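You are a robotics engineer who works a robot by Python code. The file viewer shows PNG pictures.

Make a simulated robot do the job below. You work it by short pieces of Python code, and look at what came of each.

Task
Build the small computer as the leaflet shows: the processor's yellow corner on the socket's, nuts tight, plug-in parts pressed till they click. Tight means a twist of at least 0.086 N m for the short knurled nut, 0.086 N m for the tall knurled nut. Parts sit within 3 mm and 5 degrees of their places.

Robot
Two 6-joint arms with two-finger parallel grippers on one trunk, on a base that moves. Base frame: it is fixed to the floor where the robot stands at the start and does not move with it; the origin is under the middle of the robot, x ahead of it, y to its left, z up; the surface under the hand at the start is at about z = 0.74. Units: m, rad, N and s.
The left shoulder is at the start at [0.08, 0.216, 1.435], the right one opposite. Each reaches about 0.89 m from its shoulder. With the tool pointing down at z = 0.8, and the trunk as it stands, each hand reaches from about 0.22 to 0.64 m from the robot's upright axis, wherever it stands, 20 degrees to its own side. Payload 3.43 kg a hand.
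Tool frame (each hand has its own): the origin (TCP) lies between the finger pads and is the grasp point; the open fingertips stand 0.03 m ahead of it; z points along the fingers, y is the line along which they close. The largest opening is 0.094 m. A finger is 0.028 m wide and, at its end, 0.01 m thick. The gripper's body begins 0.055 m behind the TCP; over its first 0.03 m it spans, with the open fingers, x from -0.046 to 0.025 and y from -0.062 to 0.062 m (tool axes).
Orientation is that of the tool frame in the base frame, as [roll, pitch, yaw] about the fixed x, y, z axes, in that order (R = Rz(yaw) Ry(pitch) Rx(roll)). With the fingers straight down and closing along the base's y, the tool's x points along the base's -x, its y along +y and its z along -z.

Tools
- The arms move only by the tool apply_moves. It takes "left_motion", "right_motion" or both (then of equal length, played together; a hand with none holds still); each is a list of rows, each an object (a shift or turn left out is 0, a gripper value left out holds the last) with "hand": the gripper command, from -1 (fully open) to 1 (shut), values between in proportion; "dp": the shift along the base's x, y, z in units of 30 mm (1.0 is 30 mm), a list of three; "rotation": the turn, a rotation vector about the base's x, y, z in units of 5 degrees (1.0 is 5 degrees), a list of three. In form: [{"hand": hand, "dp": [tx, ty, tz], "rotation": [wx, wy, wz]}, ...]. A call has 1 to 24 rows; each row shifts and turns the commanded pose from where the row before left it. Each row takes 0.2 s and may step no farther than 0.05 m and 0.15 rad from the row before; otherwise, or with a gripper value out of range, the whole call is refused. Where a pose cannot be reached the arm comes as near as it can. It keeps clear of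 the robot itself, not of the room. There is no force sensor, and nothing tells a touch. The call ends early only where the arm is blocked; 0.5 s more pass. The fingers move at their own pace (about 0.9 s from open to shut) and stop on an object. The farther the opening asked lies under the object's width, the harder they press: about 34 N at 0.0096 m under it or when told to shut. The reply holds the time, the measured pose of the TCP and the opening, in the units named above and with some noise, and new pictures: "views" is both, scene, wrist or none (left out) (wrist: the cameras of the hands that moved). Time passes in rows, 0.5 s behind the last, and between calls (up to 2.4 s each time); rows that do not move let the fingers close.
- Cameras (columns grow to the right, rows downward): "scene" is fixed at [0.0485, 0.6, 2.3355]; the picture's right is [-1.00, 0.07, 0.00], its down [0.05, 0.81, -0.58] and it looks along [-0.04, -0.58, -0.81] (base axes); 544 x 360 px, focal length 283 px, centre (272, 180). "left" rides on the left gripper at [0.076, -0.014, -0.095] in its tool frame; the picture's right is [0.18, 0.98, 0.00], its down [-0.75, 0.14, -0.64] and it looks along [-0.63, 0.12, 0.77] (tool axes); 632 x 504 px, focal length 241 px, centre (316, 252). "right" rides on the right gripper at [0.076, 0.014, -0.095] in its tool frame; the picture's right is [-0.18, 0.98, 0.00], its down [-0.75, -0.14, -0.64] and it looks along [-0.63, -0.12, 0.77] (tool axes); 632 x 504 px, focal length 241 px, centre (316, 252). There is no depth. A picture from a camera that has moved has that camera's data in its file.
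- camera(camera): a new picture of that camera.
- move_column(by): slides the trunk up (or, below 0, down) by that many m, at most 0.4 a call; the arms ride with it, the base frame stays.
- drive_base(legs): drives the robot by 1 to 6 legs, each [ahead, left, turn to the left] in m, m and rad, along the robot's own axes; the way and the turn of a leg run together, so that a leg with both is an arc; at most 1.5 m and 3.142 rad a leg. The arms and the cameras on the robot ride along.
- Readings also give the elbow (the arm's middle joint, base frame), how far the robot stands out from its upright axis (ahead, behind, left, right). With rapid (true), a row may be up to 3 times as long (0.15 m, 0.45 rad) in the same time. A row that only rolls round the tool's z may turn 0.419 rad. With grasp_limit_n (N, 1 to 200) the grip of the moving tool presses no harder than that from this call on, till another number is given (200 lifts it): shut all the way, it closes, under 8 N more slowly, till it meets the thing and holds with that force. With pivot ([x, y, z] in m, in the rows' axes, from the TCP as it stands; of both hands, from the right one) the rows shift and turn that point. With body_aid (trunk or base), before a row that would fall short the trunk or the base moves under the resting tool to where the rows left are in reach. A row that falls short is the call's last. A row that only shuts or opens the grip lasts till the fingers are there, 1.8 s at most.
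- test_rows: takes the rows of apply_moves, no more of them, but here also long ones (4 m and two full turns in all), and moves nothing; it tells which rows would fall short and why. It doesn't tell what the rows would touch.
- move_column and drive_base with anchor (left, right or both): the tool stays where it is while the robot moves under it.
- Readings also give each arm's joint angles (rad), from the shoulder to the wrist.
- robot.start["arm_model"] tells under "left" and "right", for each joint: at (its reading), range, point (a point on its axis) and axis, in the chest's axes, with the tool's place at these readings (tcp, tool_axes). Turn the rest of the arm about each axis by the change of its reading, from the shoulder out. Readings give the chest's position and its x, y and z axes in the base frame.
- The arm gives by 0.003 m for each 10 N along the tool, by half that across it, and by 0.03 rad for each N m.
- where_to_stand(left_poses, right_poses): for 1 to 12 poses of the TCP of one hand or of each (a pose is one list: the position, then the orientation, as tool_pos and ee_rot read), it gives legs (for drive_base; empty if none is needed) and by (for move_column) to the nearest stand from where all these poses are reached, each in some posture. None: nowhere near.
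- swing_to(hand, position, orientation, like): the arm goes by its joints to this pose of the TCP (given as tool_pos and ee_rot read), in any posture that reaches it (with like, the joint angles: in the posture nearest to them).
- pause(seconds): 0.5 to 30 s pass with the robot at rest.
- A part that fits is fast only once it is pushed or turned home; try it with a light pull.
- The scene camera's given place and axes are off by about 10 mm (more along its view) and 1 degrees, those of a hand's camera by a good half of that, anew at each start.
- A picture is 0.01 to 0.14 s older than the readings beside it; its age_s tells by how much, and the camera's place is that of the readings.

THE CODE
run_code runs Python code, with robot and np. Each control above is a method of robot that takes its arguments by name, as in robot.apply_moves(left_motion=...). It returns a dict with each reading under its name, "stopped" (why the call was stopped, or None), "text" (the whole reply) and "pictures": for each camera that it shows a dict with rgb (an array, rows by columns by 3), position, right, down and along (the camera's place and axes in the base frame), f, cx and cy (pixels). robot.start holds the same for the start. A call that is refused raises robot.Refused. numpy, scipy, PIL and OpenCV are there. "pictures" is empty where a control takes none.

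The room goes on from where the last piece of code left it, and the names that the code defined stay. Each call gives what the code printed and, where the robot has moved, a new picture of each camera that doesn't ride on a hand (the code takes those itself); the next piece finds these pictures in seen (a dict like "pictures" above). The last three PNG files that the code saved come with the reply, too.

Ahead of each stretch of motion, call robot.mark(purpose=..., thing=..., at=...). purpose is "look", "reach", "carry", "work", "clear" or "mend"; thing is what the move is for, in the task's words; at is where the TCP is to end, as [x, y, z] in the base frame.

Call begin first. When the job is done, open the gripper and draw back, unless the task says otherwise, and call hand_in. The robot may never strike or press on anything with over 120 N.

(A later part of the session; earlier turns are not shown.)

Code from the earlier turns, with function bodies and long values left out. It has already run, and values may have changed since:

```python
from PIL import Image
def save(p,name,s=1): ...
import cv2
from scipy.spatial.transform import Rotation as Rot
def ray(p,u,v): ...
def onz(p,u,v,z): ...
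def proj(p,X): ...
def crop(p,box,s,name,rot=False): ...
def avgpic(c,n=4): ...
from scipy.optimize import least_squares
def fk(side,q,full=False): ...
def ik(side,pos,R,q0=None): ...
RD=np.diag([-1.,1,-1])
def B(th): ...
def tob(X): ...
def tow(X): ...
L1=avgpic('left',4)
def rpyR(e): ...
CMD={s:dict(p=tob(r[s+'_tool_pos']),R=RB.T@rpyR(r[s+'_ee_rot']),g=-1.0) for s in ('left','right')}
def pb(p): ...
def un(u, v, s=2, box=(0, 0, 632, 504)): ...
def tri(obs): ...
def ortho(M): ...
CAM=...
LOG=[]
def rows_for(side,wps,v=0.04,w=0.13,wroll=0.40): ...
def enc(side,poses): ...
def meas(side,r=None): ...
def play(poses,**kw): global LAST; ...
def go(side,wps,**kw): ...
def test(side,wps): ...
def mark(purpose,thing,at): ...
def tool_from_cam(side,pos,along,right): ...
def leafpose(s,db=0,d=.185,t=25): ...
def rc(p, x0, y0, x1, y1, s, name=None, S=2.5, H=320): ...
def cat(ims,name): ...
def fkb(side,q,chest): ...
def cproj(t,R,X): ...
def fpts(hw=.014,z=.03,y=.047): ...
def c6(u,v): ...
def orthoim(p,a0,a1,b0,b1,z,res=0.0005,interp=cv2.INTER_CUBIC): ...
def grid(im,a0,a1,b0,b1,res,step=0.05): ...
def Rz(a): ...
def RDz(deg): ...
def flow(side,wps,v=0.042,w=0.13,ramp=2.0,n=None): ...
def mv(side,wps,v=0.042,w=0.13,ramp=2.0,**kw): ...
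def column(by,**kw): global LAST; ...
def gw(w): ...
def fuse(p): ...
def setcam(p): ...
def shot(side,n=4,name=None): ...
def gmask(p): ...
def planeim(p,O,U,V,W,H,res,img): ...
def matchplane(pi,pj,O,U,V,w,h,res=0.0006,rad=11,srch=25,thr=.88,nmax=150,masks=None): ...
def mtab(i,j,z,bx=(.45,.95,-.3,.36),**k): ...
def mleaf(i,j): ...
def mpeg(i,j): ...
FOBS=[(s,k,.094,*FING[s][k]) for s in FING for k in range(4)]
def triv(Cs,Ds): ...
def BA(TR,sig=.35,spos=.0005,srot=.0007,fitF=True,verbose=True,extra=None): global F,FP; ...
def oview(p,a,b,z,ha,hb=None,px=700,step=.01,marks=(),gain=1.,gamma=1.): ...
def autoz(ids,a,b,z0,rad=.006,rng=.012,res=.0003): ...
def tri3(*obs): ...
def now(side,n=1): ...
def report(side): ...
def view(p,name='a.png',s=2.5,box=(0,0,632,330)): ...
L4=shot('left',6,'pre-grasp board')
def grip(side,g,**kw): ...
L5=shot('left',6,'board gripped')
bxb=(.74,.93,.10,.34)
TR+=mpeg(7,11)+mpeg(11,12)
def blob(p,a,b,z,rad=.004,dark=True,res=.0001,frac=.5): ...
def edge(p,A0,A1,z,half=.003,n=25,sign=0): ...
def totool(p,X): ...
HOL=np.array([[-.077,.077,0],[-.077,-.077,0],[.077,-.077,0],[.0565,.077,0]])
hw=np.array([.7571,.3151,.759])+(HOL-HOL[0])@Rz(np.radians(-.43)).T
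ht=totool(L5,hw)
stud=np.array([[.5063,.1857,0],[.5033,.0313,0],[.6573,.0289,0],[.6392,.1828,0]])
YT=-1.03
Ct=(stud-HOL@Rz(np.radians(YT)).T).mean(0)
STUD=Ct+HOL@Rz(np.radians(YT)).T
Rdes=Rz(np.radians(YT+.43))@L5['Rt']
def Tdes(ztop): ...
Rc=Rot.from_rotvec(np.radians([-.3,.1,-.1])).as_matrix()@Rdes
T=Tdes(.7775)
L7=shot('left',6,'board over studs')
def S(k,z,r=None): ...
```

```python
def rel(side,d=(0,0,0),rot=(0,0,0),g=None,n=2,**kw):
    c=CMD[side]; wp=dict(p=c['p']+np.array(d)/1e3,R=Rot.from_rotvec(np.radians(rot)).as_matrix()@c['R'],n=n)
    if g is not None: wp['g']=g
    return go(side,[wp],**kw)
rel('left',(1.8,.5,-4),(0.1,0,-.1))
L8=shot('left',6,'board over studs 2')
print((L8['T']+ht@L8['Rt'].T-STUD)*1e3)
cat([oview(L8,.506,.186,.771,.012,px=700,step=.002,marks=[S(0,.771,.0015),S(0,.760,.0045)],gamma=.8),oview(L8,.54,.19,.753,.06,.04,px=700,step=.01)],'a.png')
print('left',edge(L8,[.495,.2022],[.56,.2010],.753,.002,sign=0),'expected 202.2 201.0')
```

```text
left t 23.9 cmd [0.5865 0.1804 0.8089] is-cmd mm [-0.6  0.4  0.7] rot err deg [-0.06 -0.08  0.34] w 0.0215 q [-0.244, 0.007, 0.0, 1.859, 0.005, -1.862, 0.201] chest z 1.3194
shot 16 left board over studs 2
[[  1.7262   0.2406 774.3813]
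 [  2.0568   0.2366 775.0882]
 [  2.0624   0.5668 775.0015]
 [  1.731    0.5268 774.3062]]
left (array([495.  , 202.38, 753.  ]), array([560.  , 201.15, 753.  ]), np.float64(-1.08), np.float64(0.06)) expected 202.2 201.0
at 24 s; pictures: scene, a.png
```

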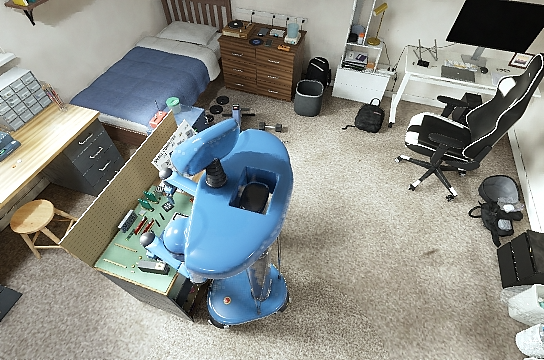

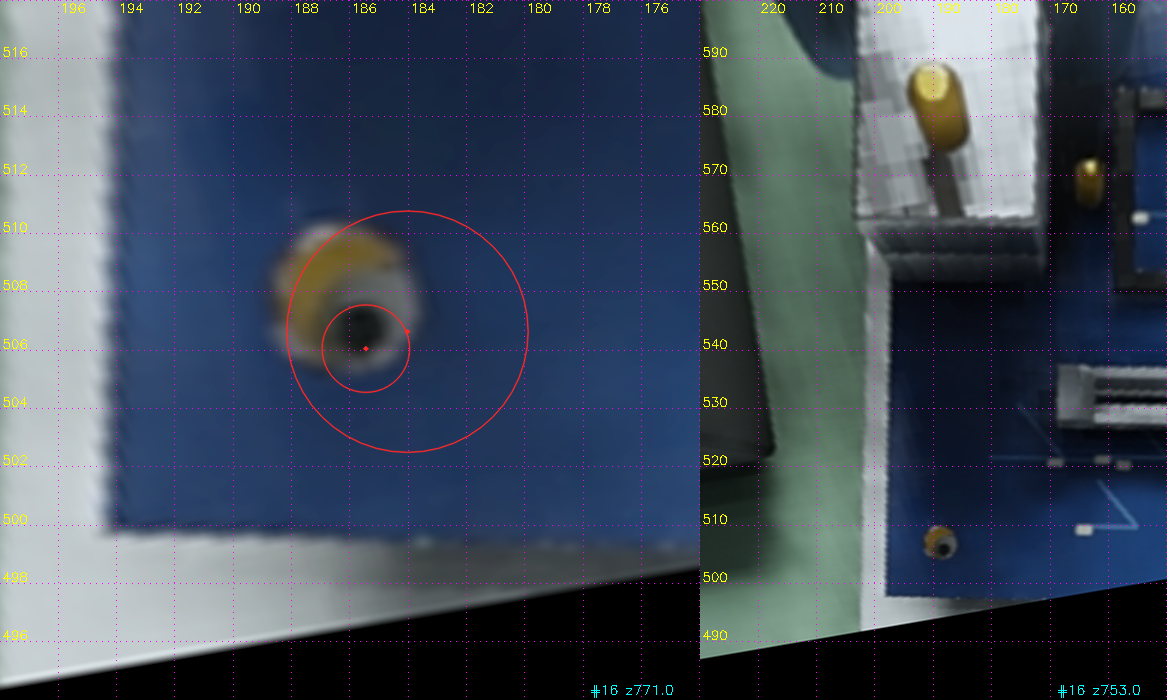

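```python
c=CMD['left']; p0=c['p']+[-.0010,-.0002,-.001]; R_=Rz(np.radians(-.13))@c['R']
go('left',[dict(p=p0,R=R_,n=1),dict(p=p0+[0,0,-.003],n=2),dict(p=p0+[0,0,-.0115],n=3)])
L9=shot('left',6,'board seated')
print((L9['T']+ht@L9['Rt'].T-STUD)*1e3)
view(L9)
cat([oview(L9,.506,.186,.762,.012,px=700,step=.002,marks=[S(0,.771,.0015),S(0,.762,.0025)],gamma=.8),oview(L9,.657,.029,.762,.02,px=700,step=.005,marks=[S(2,.771,.0015),S(2,.762,.0025)])],'b.png')
```

```text
left t 25.2 cmd [0.5855 0.1802 0.7964] is-cmd mm [ 0.4 -0.6  2.9] rot err deg [-0.   -0.16  0.2 ] w 0.0215 q [-0.246, 0.002, 0.0, 1.833, 0.003, -1.831, 0.197] chest z 1.319
shot 17 left board seated
[[  1.5826  -0.0365 764.0203]
 [  1.1415  -0.027  764.5625]
 [  1.1329  -0.4678 764.6574]
 [  1.5752  -0.4187 764.1025]]
at 25 s; pictures: scene, a.png, b.png
```

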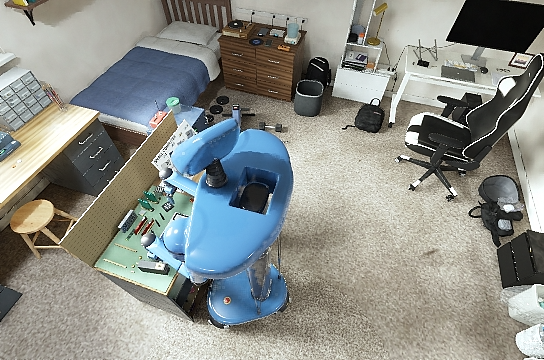

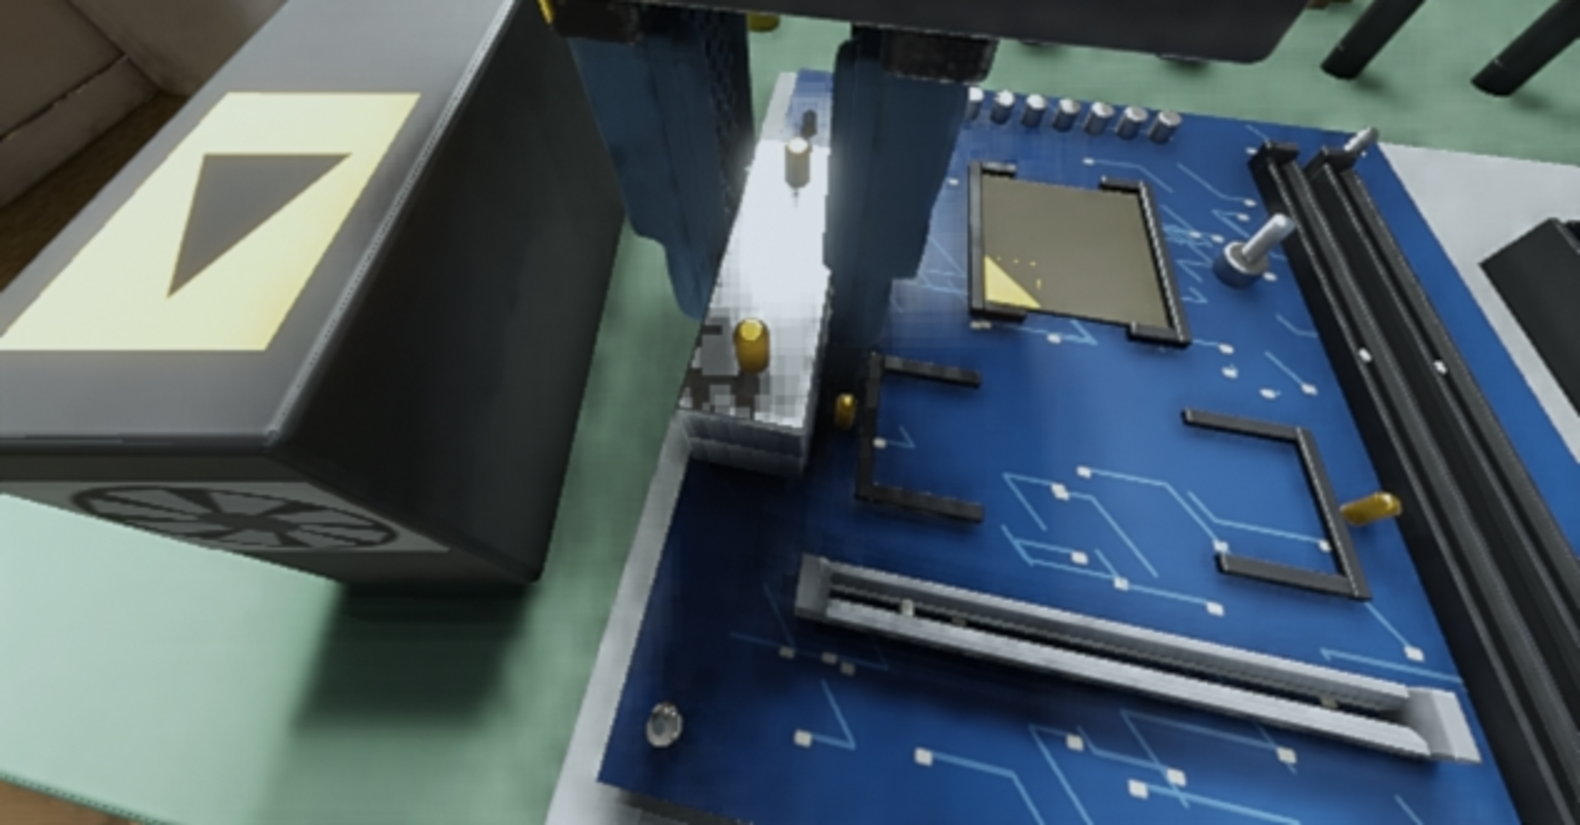

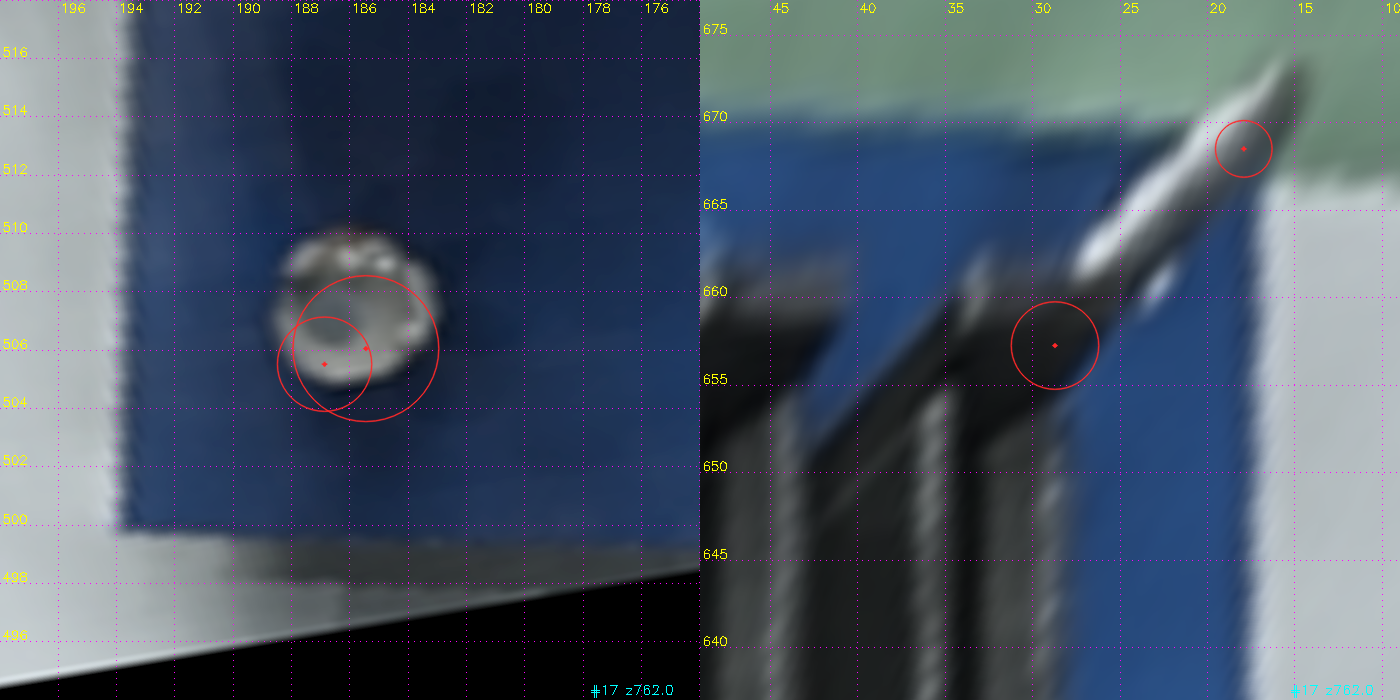

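```python
mark('clear','the board',[0.586,0.18,0.845])
c=CMD['left']
go('left',[dict(p=c['p']+[0.0005,-.0004,.002],g=gw(.030),n=1),dict(n=2)])
mv('left',[dict(p=[0.588,0.179,0.848])],v=.025,ramp=1)
L10=shot('left',6,'board released'); view(L10)
print([onz(LOG[0],*proj(LOG[0],onz(pb(L1),*un(u,v,2,(0,0,632,400)),.74)),.76) for u,v in []])
cat([oview(LOG[i],.715,.245,.762,.03,.07,px=800,step=.01) for i in (0,L10['id'])],'b.png')
oview(L10,.585,.11,.764,.1,px=1000,gamma=.8).save('c.png')
```

```text
left t 26.1 cmd [0.586  0.1798 0.7984] is-cmd mm [-0.8 -0.7 -0.3] rot err deg [ 0.01 -0.07  0.2 ] w 0.0297 q [-0.25, 0.003, 0.0, 1.829, 0.003, -1.831, 0.201] chest z 1.3188
left t 27.2 cmd [0.588 0.179 0.848] is-cmd mm [ 0.  -1.2  1.2] rot err deg [ 0.   -0.13  0.19] w 0.0297 q [-0.25, 0.04, 0.0, 1.951, 0.003, -1.988, 0.201] chest z 1.3188
shot 18 left board released
[]
at 27 s; pictures: scene, a.png, b.png, c.png
```

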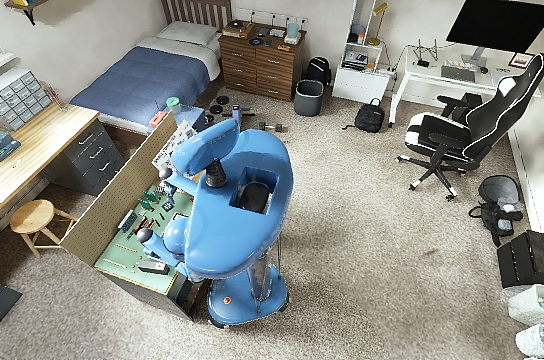

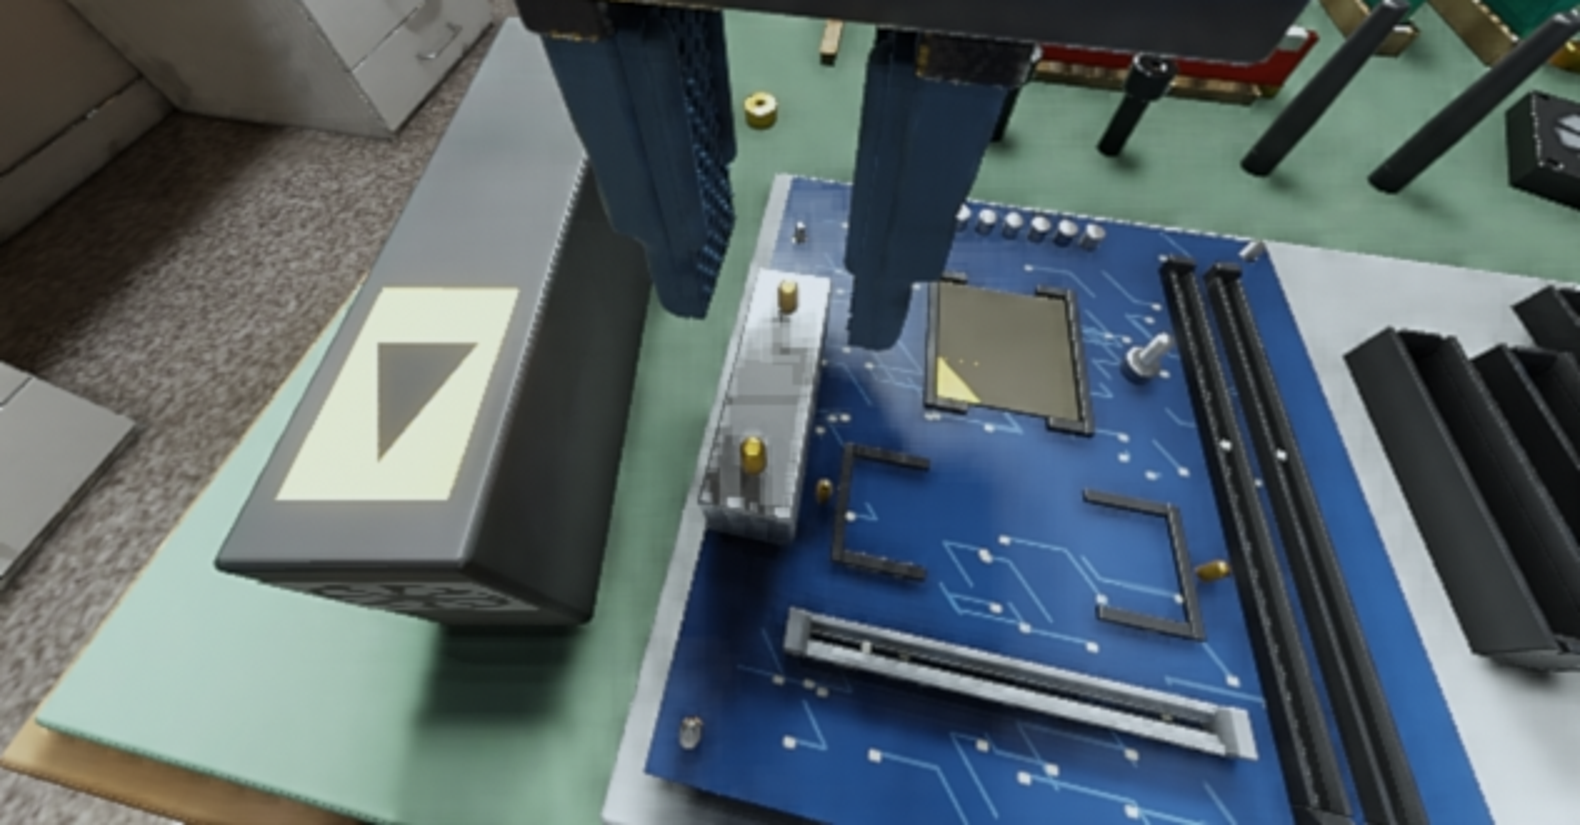

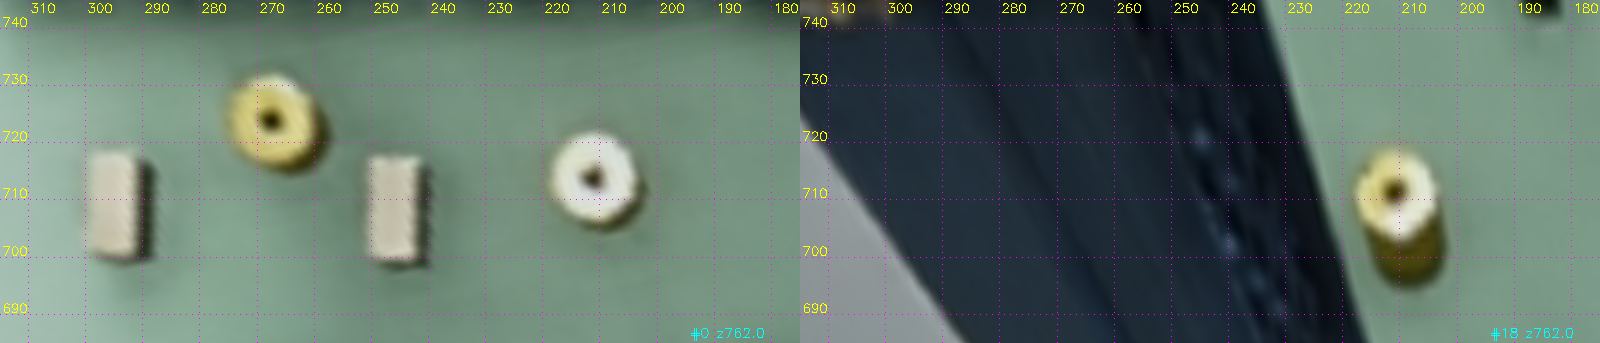

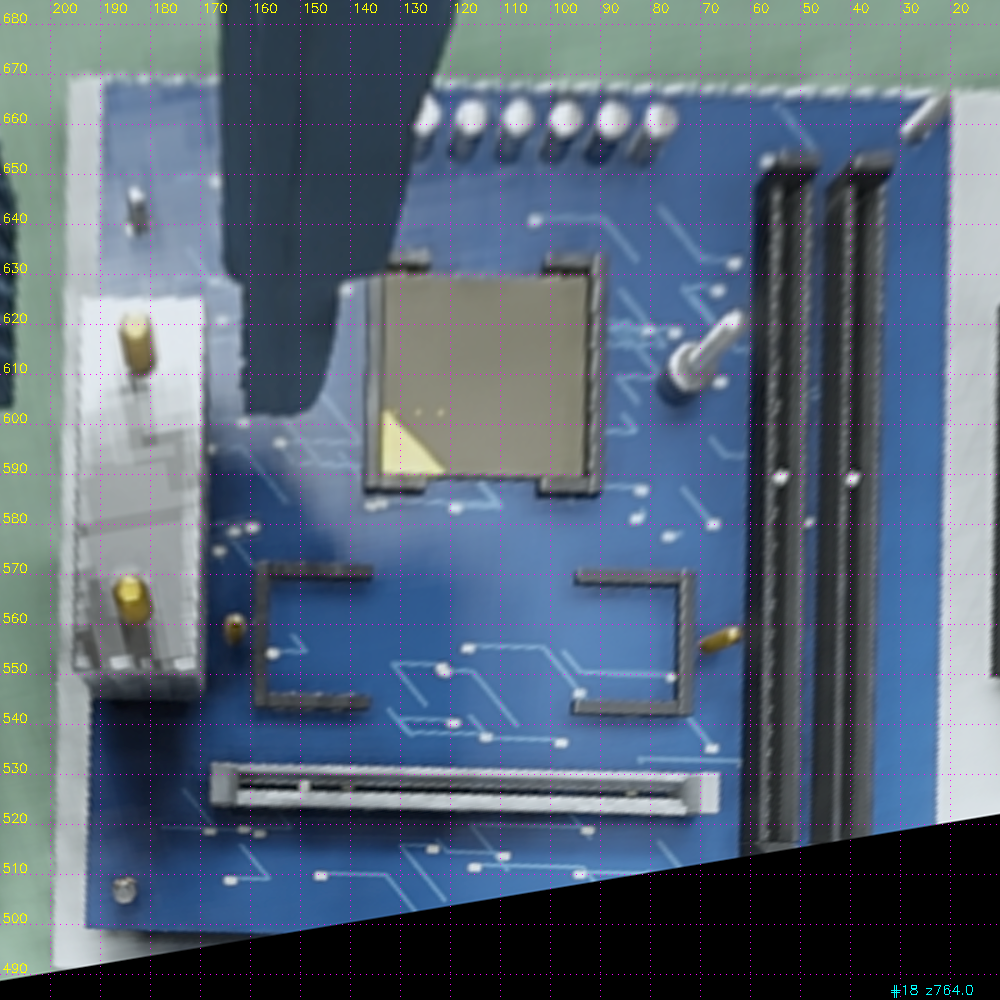

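```python
from scipy import ndimage as ndi
def padfind(p,a,b,z,rad=.0028,res=.0001):
    for it in range(2):
        im=orthoim(p,a-rad,a+rad-1e-7,b-rad,b+rad-1e-7,z,res).astype(np.float32); I=cv2.GaussianBlur(im[...,0],(0,0),2)
        N=I.shape[0]; y,x=np.mgrid[:N,:N]; rr=np.hypot(y-N/2+.5,x-N/2+.5)/(N/2)
        bg=np.median(I[(rr>.8)&(rr<1)]); pk=I[rr<.75].max()
        if pk-bg<25 or bg<1: return None
        th=bg+(pk-bg)*.6; lab,nl=ndi.label(I>th); k=lab[np.unravel_index(np.where(rr<.75,I,0).argmax(),I.shape)]; m=lab==k
        w=(I-th)*m; a,b=a+rad-((w*y).sum()/w.sum()+.5)*res,b+rad-((w*x).sum()/w.sum()+.5)*res
    ar=m.sum()*res*res*1e6
    if ar<.8 or ar>7.5 or rr[m].max()>.85: return None
    return np.array([a,b,z])
pads0=np.array([(508.8,164),(509.8,146),(515,123.5),(513.6,109.5),(511.4,115.3),(510,94),(518.7,92.5),(518.5,168),(535.2,67.8),(536.4,98),(537.4,113),(540.3,119.4),(546.3,94.3),(549.4,76),(555.3,116.7),(554.2,155.5),(577.6,76.5),(580,67.6),(581.2,82.7),(586.8,82),(583.3,119),(596.3,154),(600.4,161.2),(574.7,166.3),(579.4,159.8),(608.5,66.2),(626.7,66.7),(632.2,63.3),(640.8,103),(626.7,140.6),(648.3,167),(652.6,56.6),(580.4,48.4)])/1e3
ZB=.764
PAD=[]; 
for a,b in pads0:
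    q=padfind(L10,a,b,ZB)
    if q is not None: PAD.append(q)
PAD=np.array(PAD); print(len(PAD))
# old board pose -> new board pose, first guess
Mg=(Rz(np.radians(-1.05+.40)),np.array([.5066,.1855,ZB]),np.array([.7566,.3154,.759]))
obsP={L10['id']:{k:proj(L10,q) for k,q in enumerate(PAD)}}
for i in (5,7,11):
    obsP[i]={}
    for k,q in enumerate(PAD):
        X=Mg[0].T@(q-Mg[1])+Mg[2]; uv=proj(LOG[i],X)
        if not(5<uv[0]<627 and 5<uv[1]<499) or not gmask(LOG[i])[int(uv[1]),int(uv[0])]: continue
        f=padfind(LOG[i],X[0],X[1],.759)
        if f is not None and np.linalg.norm(f-X)<.0016: obsP[i][k]=proj(LOG[i],f)
i=17;obsP[i]={}
for k,q in enumerate(PAD):
    uv=proj(LOG[i],q)
    if not(5<uv[0]<627 and 5<uv[1]<499) or not gmask(LOG[i])[int(uv[1]),int(uv[0])]: continue
    f=padfind(LOG[i],q[0]+.0005,q[1],ZB)
    if f is not None and np.linalg.norm(f-q)<.002: obsP[i][k]=proj(LOG[i],f)
print({i:len(o) for i,o in obsP.items()})
ids=list(obsP)
def resP(x,ret=False):
    zb=ZB+x[0]*1e-3; pads=np.c_[PAD[:,:2]+x[5+6*len(ids):].reshape(-1,2)*1e-3,np.full(len(PAD),zb)]
    Ro=Rz(x[4]*1e-2)@Mg[0]; old=(pads-Mg[1]-[0,0,x[0]*1e-3])@Ro+Mg[2]+x[1:4]*1e-3; r=[]; out={}
    for n,i in enumerate(ids):
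        p=LOG[i]; e=x[5+6*n:11+6*n]; T=p['T0']+e[:3]*5e-4; R=Rot.from_rotvec(e[3:]*7e-4).as_matrix()@p['Rt0']
        ks=list(obsP[i]); X=(pads if i>15 else old)[ks]
        rr=(cproj(T+R@CAM['left']['t'],R@CAM['left']['R'],X)-np.array([obsP[i][k] for k in ks])); r+=[rr.ravel()/.25,e]
        out[i]=(T,R,np.sqrt((rr**2).mean()))
    if ret: return pads,Ro,out
    return np.concatenate(r)
s=least_squares(resP,np.zeros(5+6*len(ids)+2*len(PAD)),loss='soft_l1'); pads,Ro,out=resP(s.x,True)
print('zb',ZB+s.x[0]*1e-3,'old',Mg[2]+s.x[1:4]*1e-3,'yaw change',np.degrees(np.arctan2(Ro[1,0],Ro[0,0])))
for n,i in enumerate(ids): print(i,s.x[5+6*n:11+6*n].round(1),out[i][2].round(2))
PAD=pads; ZB=pads[0,2]
VIRT={}
for i in ids:
    p=dict(LOG[i]); T,R,_=out[i]
    if i<15: T=Ro@(T-Mg[2]-s.x[1:4]*1e-3)+Mg[1]+[0,0,s.x[0]*1e-3]; R=Ro@R; p['id']=len(LOG); p['name']='virtual %d'%i; p['T0']=T;p['Rt0']=R; LOG.append(p)
    else: p=LOG[i]
    p['T']=T;p['Rt']=R;setcam(p); VIRT[i]=p['id']
print(VIRT)
cat([oview(LOG[i],.53,.045,ZB+.008,.035,.03,px=520,step=.005,gamma=.6) for i in (VIRT[5],VIRT[7],VIRT[11],18)],'a.png')
cat([oview(LOG[i],.525,.172,ZB+.011,.025,.025,px=480,step=.005,gamma=.6) for i in (VIRT[5],VIRT[7],17,18)],'b.png')
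cat([oview(LOG[i],.645,.04,ZB+.008,.025,.025,px=480,step=.005,gamma=.6) for i in (VIRT[5],VIRT[7],17,18)],'c.png')
```

```text
33
{18: 33, 5: 28, 7: 26, 11: 23, 17: 24}
zb 0.7642148139442012 old [0.756  0.3157 0.7584] yaw change -0.8180587746827969
18 [ 0.6  0.5  0.4 -0.1 -0.3 -0.2] 0.06
5 [-0.4 -0.7 -0.  -0.2  0.1 -0. ] 0.12
7 [ 0.7  0.1 -0.2 -0.1 -0.1  0.1] 0.08
11 [-0.2  0.5  0.2  0.1  0.1 -0.1] 0.13
17 [-0.6 -0.5 -0.4  0.4  0.5  0.2] 0.07
{18: 18, 5: 19, 7: 20, 11: 21, 17: 17}
at 27 s; pictures: a.png, b.png, c.png
```

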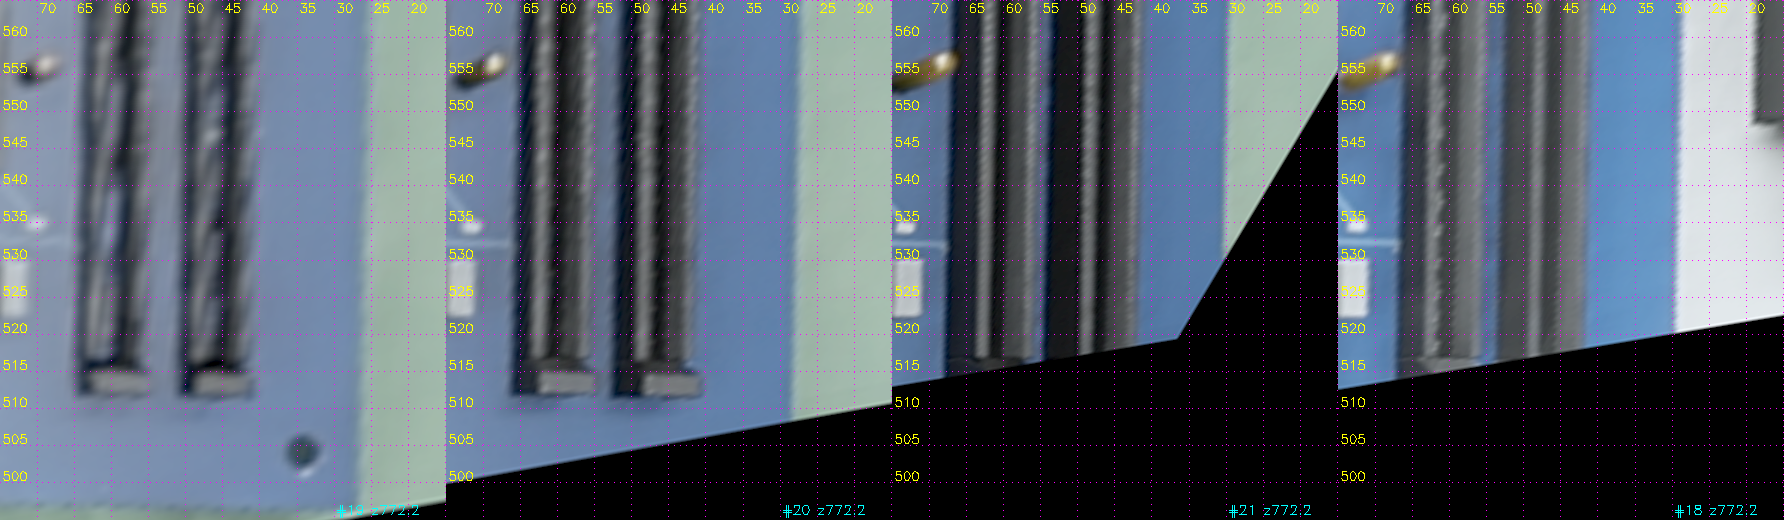

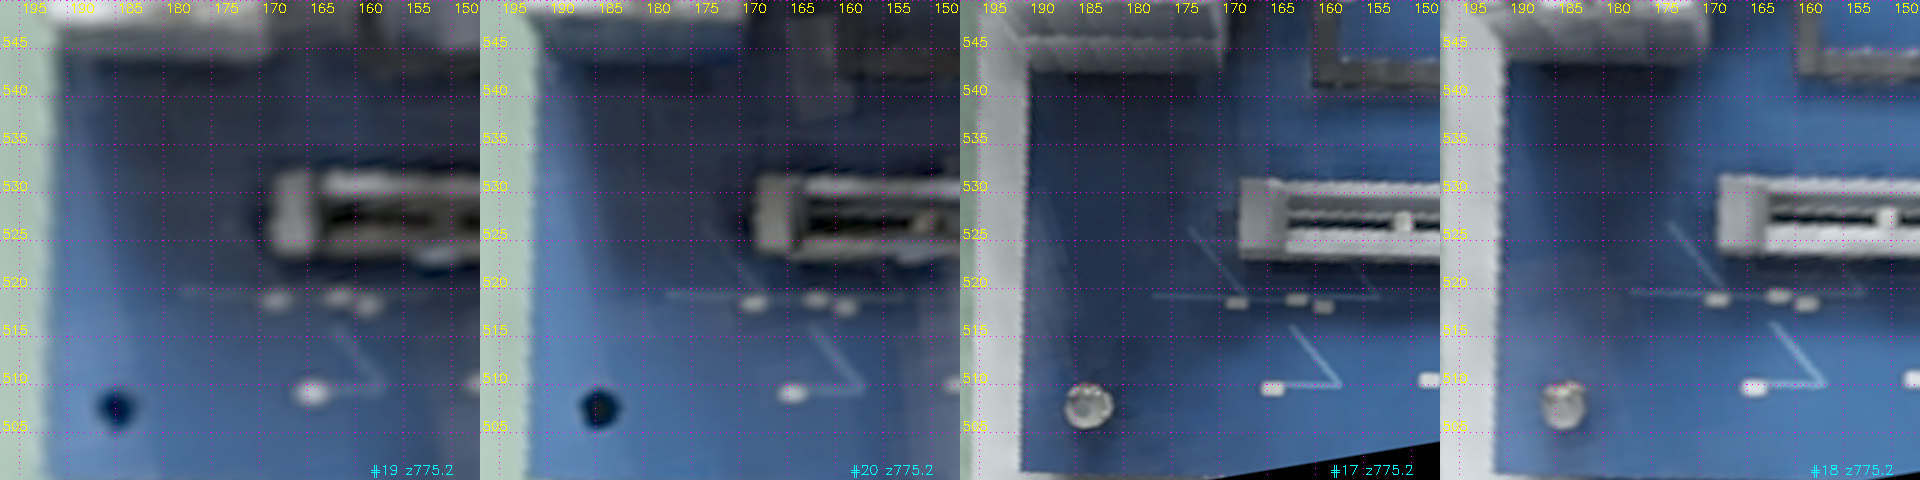

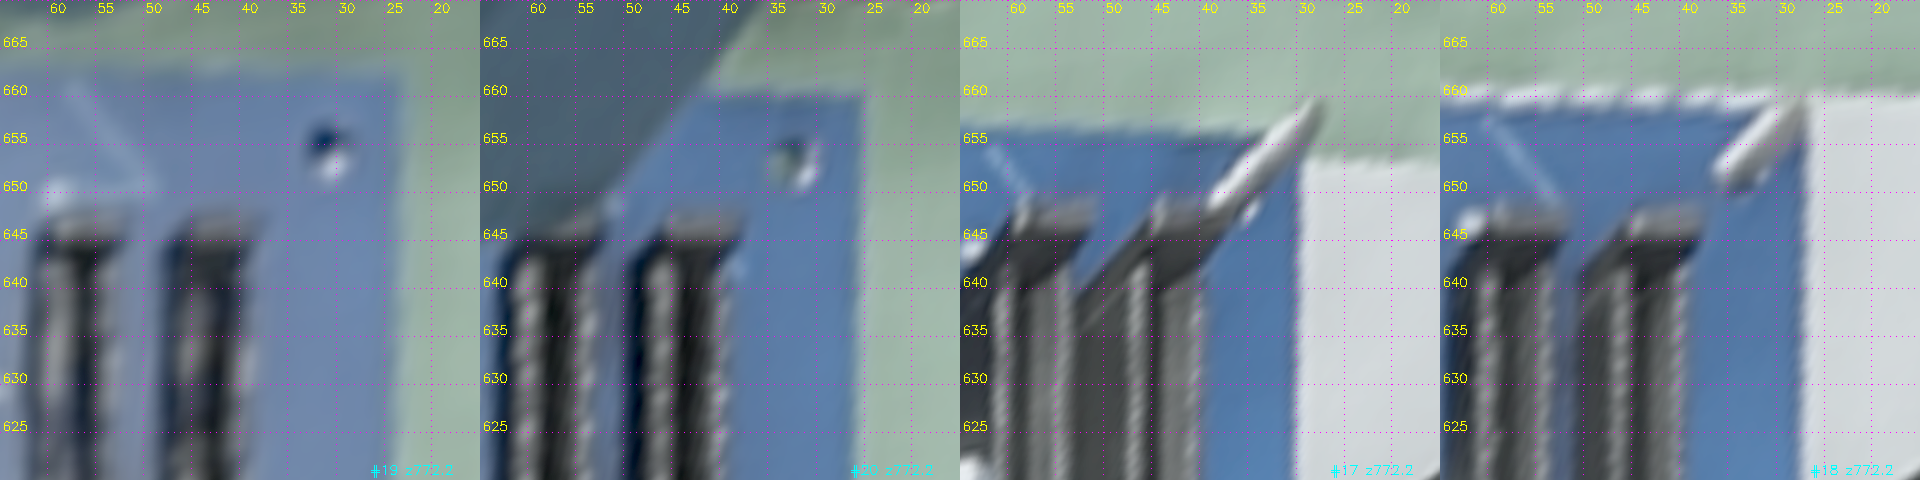

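```python
def locate(p,apply=True,pads=None,verbose=True):
    """refine a shot's hand pose on the board's pads"""
    s=p['side']; T0,R0_=p['T0'],p['Rt0']; Tsave,Rsave=p['T'].copy(),p['Rt'].copy(); m=gmask(p)
    for it in range(2):
        O=[];Xs=[]
        for q in (PAD if pads is None else pads):
            if (q-p['position'])@p['along']<.03: continue
            uv=proj(p,q)
            if not(6<uv[0]<626 and 6<uv[1]<498) or not m[int(uv[1]),int(uv[0])]: continue
            f=padfind(p,q[0],q[1],q[2])
            if f is not None and np.linalg.norm(f-q)<(.002 if it==0 else .0007): O.append(proj(p,f));Xs.append(q)
        if len(O)<4: print('locate: too few pads',len(O)); return None
        O=np.array(O);Xs=np.array(Xs)
        def f(e):
            T=T0+e[:3]*6e-4;R=Rot.from_rotvec(e[3:]*9e-4).as_matrix()@R0_
            r=(cproj(T+R@CAM[s]['t'],R@CAM[s]['R'],Xs)-O)/.25; nn=np.linalg.norm(r,axis=1)+1e-9
            return np.r_[(r*np.sqrt(np.log1p(nn**2)/nn**2)[:,None]).ravel(),e]
        x=least_squares(f,np.r_[(p['T']-T0)/6e-4,0,0,0]).x
        p['T']=T0+x[:3]*6e-4;p['Rt']=Rot.from_rotvec(x[3:]*9e-4).as_matrix()@R0_;setcam(p)
    e=np.linalg.norm(proj(p,Xs)-O,axis=1); p['padobs']=(Xs[e<1],O[e<1])
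    if verbose: print('locate',p['id'],len(O),'pads; med px %.2f'%np.median(e),'shift mm',(x[:3]*.6).round(2),'deg',np.degrees(x[3:]*9e-4).round(2))
    if not apply: p['T'],p['Rt']=Tsave,Rsave; setcam(p)
    return x
def fast(side,wps,v=.04,w=.30,ramp=1.5): return play({side:flow(side,wps,v,w,ramp)},rapid=True)
print(tri3((0,713.5,211,762),(18,711.2,210.9,762)))
mark('reach','short knurled nut',[.7142,.2112,.785])
fast('left',[dict(p=[.68,.196,.848],R=RDz(110),g=gw(.027)),dict(p=[.712,.21,.83],R=RDz(145)),dict(p=[.7142,.2112,.805],R=RDz(150),v=.02)],v=.025)
N1=shot('left',6,'over nut B'); view(N1); locate(N1,False)
cat([oview(LOG[i],.7142,.2112,.7595,.015,px=560,step=.002) for i in (N1['id'],18,0)],'b.png')
```

```text
(array([0.7141, 0.2116, 0.7594]), [array([-0., -0.]), array([0., 0.])])
left t 29.7 cmd [0.7142 0.2112 0.805 ] is-cmd mm [ 0.1 -0.5  0.5] rot err deg [-0.03  0.2  -0.06] w 0.0267 q [-0.126, 0.349, 0.0, 1.398, 0.0, -1.751, 2.714] chest z 1.3189
shot 22 left over nut B
locate 22 12 pads; med px 0.30 shift mm [ 0.99 -0.34  0.12] deg [-0.01 -0.01  0.  ]
at 30 s; pictures: scene, a.png, b.png
```

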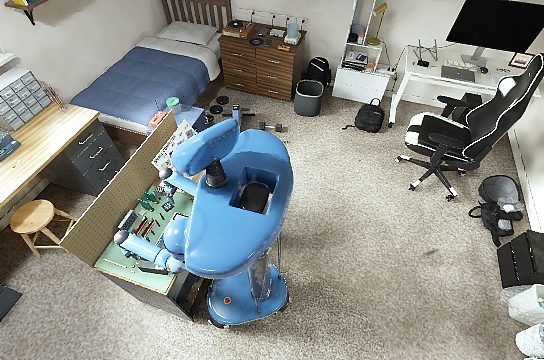

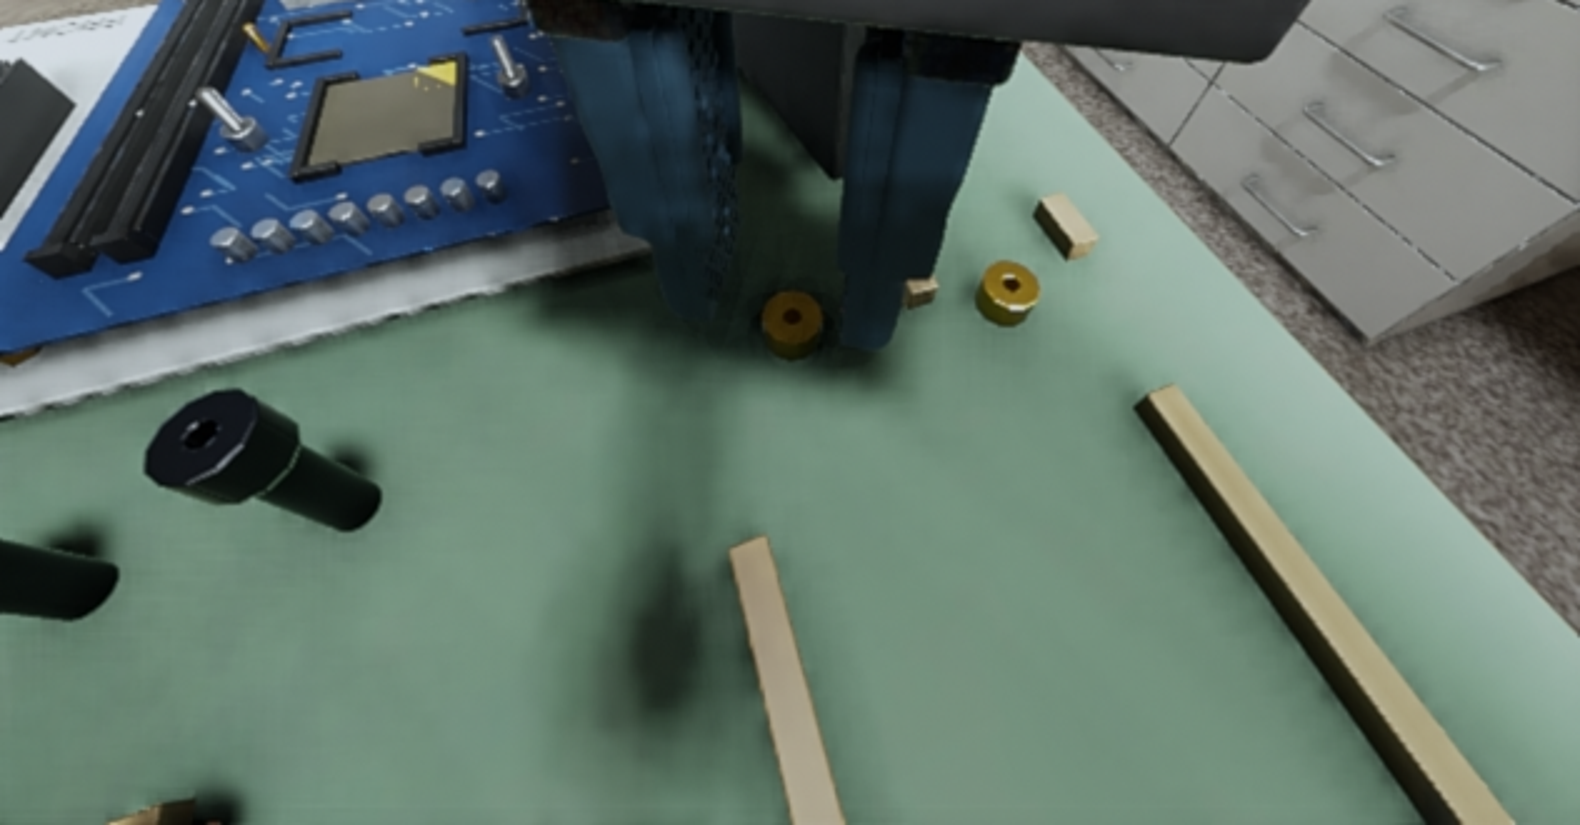

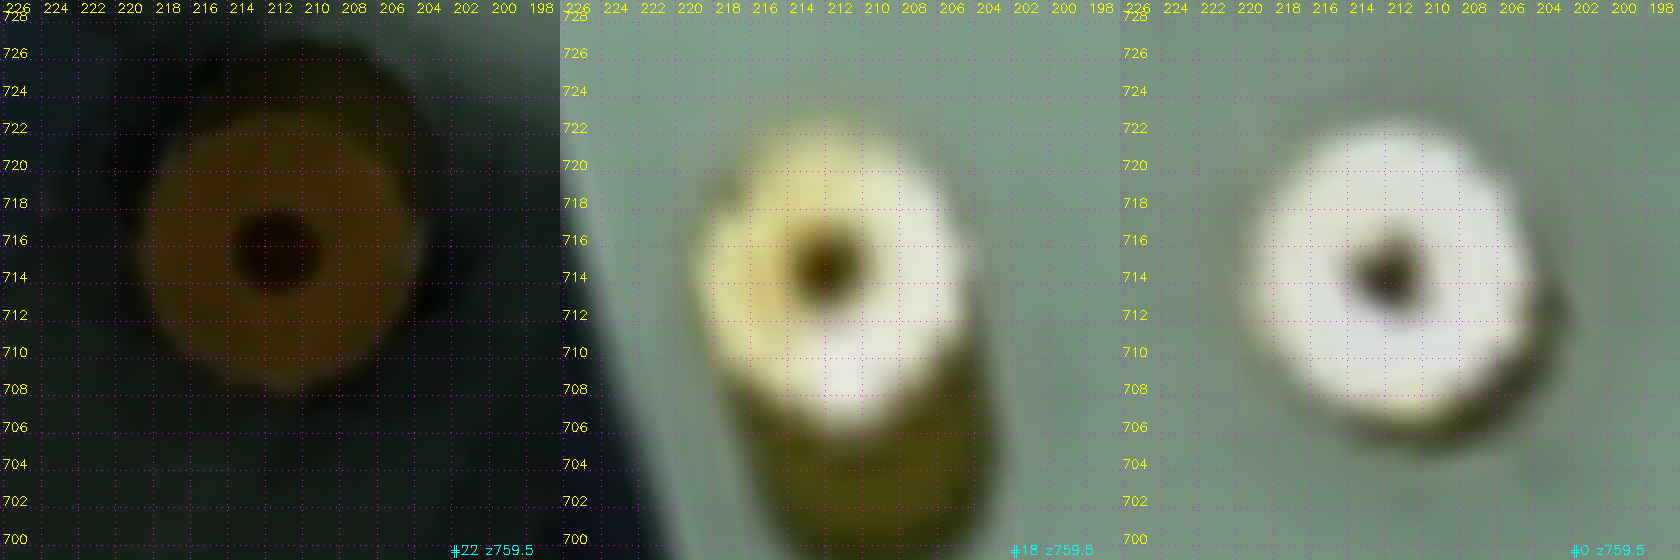

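```python
def padtracks(ids):
    T=[]
    for q in PAD:
        t=[]
        for i in ids:
            Xs,O=LOG[i]['padobs']; k=np.where(np.linalg.norm(Xs-q,axis=1)<1e-6)[0]
            if len(k): t.append((i,*O[k[0]]))
        if len(t)>1: T.append(t)
    return T
for i in (17,18): locate(LOG[i],False)
def btrack(ids,a,b,z,rad=.004,dark=True):
    t=[]
    for i in ids:
        c,d=blob(LOG[i],a,b,z,rad,dark); t.append((i,*proj(LOG[i],c))); print('  ',i,(c*1e3).round(1),round(d*1e3,1),end='')
    print(); return t
TM=[btrack([0,18,22],.715,.2115,.759,.005),btrack([0,22],.725,.268,.759,.005),btrack([0,6,22,1],.7213,.1075,.7945,.005),btrack([0,6,18,1],.7205,.058,.7945,.005)]
TO=[[(i,*obsP[i][k]) for i in (5,7,11) if k in obsP[i]] for k in range(len(PAD))]; TO=[t for t in TO if len(t)>1]
FOBS+=[('left',0,.0358,250+298/8,170+165/8),('left',2,.0358,250+845/8,170+268/8)]
Pp,X,n,em=BA(TR+TM+TO+padtracks([17,18,22]),verbose=True)
for t in TM: print(tri([(LOG[i],u,v) for i,u,v in t]))
```

```text
locate 17 24 pads; med px 0.07 shift mm [-0.32 -0.26 -0.22] deg [0.02 0.02 0.01]
locate 18 27 pads; med px 0.06 shift mm [0.32 0.26 0.21] deg [-0.01 -0.01 -0.01]
   0 [714.5 211.8 759. ] 3.8   18 [715.4 212.1 759. ] 4.2   22 [715.5 211.5 759. ] 4.4
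   0 [724.8 268.7 759. ] 3.8   22 [725.7 268.1 759. ] 3.8
   0 [722.  107.9 794.5] 3.9   6 [722.  108.1 794.5] 3.4   22 [722.5 108.4 794.5] 4.0code23:14: RuntimeWarning: Mean of empty slice.
  a,b=a+rad-(y[m].mean()+.5)*res,b+rad-(x[m].mean()+.5)*res
numpy/_core/_methods.py:144: RuntimeWarning: invalid value encountered in scalar divide
  ret = ret.dtype.type(ret / rcount)
Traceback (most recent call last):
  File "code31", line 17, in <module>
    TM=[btrack([0,18,22],.715,.2115,.759,.005),btrack([0,22],.725,.268,.759,.005),btrack([0,6,22,1],.7213,.1075,.7945,.005),btrack([0,6,18,1],.7205,.058,.7945,.005)]
                                                                                  ~~~~~~^^^^^^^^^^^^^^^^^^^^^^^^^^^^^^^^^^^
  File "code31", line 15, in btrack
    c,d=blob(LOG[i],a,b,z,rad,dark); t.append((i,*proj(LOG[i],c))); print('  ',i,(c*1e3).round(1),round(d*1e3,1),end='')
        ~~~~^^^^^^^^^^^^^^^^^^^^^^^
  File "code23", line 10, in blob
    I=cv2.GaussianBlur(orthoim(p,a-rad,a+rad-1e-7,b-rad,b+rad-1e-7,z,res).astype(np.float32).mean(2),(0,0),2)
                       ~~~~~~~^^^^^^^^^^^^^^^^^^^^^^^^^^^^^^^^^^^^^^^^^^^
  File "code13", line 7, in orthoim
    aa=np.arange(a1-res/2,a0,-res); bb=np.arange(b1-res/2,b0,-res)
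ValueError: arange: cannot compute length
at 30 s; pictures: none, as the robot has not moved
```

```python
TM=[btrack([0,18,22],.715,.2115,.759,.005),btrack([0,22],.725,.268,.759,.005),btrack([0,6,22],.7213,.1075,.7945,.005),btrack([0,6],.7205,.058,.7945,.005)]
TO=[[(i,*obsP[i][k]) for i in (5,7,11) if k in obsP[i]] for k in range(len(PAD))]; TO=[t for t in TO if len(t)>1]
FOBS+=[('left',0,.0358,250+298/8,170+165/8),('left',2,.0358,250+845/8,170+268/8)]
PT=padtracks([17,18,22])
Pp,X,n,em=BA(TR+TM+TO+PT,verbose=True)
for t in TM: print(tri([(LOG[i],u,v) for i,u,v in t]))
print(np.array([tri([(LOG[i],u,v) for i,u,v in t])[0] for t in PT if t[-1][0]==22]))
```

```text
0 [714.5 211.8 759. ] 3.8   18 [715.4 212.1 759. ] 4.2   22 [715.5 211.5 759. ] 4.4
   0 [724.8 268.7 759. ] 3.8   22 [725.7 268.1 759. ] 3.8
   0 [722.  107.9 794.5] 3.9   6 [722.  108.1 794.5] 3.4   22 [722.5 108.4 794.5] 4.0
   0 [721.1  58.3 794.5] 3.7   6 [721.   57.9 794.5] 3.8
left dt mm [-3.07 -0.82  7.54] +- [0.39 0.27 0.75] drot deg [-0.25 -0.25 -0.16] +- [0.08 0.08 0.07]
right dt mm [-4.45  2.14  3.36] +- [0.44 0.23 0.74] drot deg [-0.21 -0.25  0.08] +- [0.05 0.13 0.06]
f 240.32749153117936 finger [0.0138 0.0302 0.0007] median px 0.07464826717473712 >1.5px 15 of 970 finger res [-0.3 -0.3  0.3 -0.2  0.3  0.3 -0.1 -0.   0.   1.6 -0.3  1.2  0.1 -1.8
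  1.2 -0.4 -0.1  0.7 -0.7 -1.2]
{np.int64(0): [0.6, -0.4, 0.0, -0.2, -0.3, -0.2], np.int64(1): [0.0, -0.9, 0.1, -0.1, 0.2, -0.6], np.int64(2): [0.9, 0.9, -0.7, 0.2, -0.2, -0.2], np.int64(3): [-0.3, 0.3, 0.8, -0.1, -0.1, 0.4], np.int64(4): [-0.1, -0.6, -0.3, -0.7, -0.2, 0.0], np.int64(5): [-0.6, -1.0, -0.4, -0.2, 0.2, 0.4], np.int64(6): [-0.4, -0.4, 0.2, 0.1, 0.1, 0.2], np.int64(7): [0.5, 0.2, -0.1, 0.3, -0.1, -0.4], np.int64(8): [0.2, 0.2, 0.0, 0.5, 0.1, -0.2], np.int64(9): [-0.3, 0.3, -0.1, 0.2, 0.1, 0.1], np.int64(10): [0.0, 0.4, 0.1, -0.4, -0.0, 0.2], np.int64(11): [-0.4, 1.0, 0.2, 0.1, 0.1, -0.4], np.int64(12): [0.2, 0.2, -0.0, 0.0, -0.0, 0.1], np.int64(17): [-0.8, -0.5, -0.6, 0.1, 0.2, 0.1], np.int64(18): [0.6, 0.4, -0.4, 0.0, -0.1, -0.1], np.int64(22): [-0.3, 0.3, 1.1, -0.1, 0.1, 0.0]}
(array([0.7148, 0.2119, 0.7587]), [array([-0.1,  0.2]), array([-0. , -0.1]), array([-0. ,  0.3])])
(array([0.725 , 0.2692, 0.7579]), [array([0., 0.]), array([ 0., -0.])])
(array([0.722 , 0.1079, 0.7945]), [array([ 0., -0.]), array([-0.,  0.]), array([0., 0.])])
(array([0.7213, 0.0582, 0.7939]), [array([ 0., -0.]), array([-0.,  0.])])
[[0.5353 0.0686 0.7652]
 [0.5463 0.0948 0.7651]
 [0.5495 0.0766 0.765 ]
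 [0.5773 0.0772 0.7652]
 [0.5798 0.0683 0.7652]
 [0.581  0.0834 0.7651]
 [0.5867 0.0824 0.765 ]
 [0.6081 0.0668 0.765 ]
 [0.6262 0.0673 0.765 ]
 [0.6316 0.0641 0.765 ]
 [0.652  0.0575 0.765 ]]
at 30 s; pictures: none, as the robot has not moved
```

```python
mv('left',[dict(p=[.7147,.2121,.7842],g=gw(.024))],v=.012,ramp=1)
grip('left',gw(.009))
N2=shot('left',6,'nut B gripped'); view(N2,'a.png',4,(216,120,416,280))
print(N2['T'])
oview(N2,.7148,.2119,.7587,.02,px=600,step=.002,gamma=.5).save('b.png')
```

```text
left t 30.8 cmd [0.7147 0.2121 0.7842] is-cmd mm [-0.3 -0.4  1.1] rot err deg [-0.03  0.2  -0.06] w 0.0235 q [-0.124, 0.347, 0.0, 1.337, 0.0, -1.688, 2.712] chest z 1.3188
left t 31.6 cmd [0.7147 0.2121 0.7842] is-cmd mm [ 0.5 -0.4  1.1] rot err deg [-0.03  0.14 -0.06] w 0.0139 q [-0.124, 0.349, 0.0, 1.335, 0.0, -1.686, 2.712] chest z 1.3188
shot 23 left nut B gripped
[0.7158 0.212  0.7851]
at 32 s; pictures: scene, a.png, b.png
```

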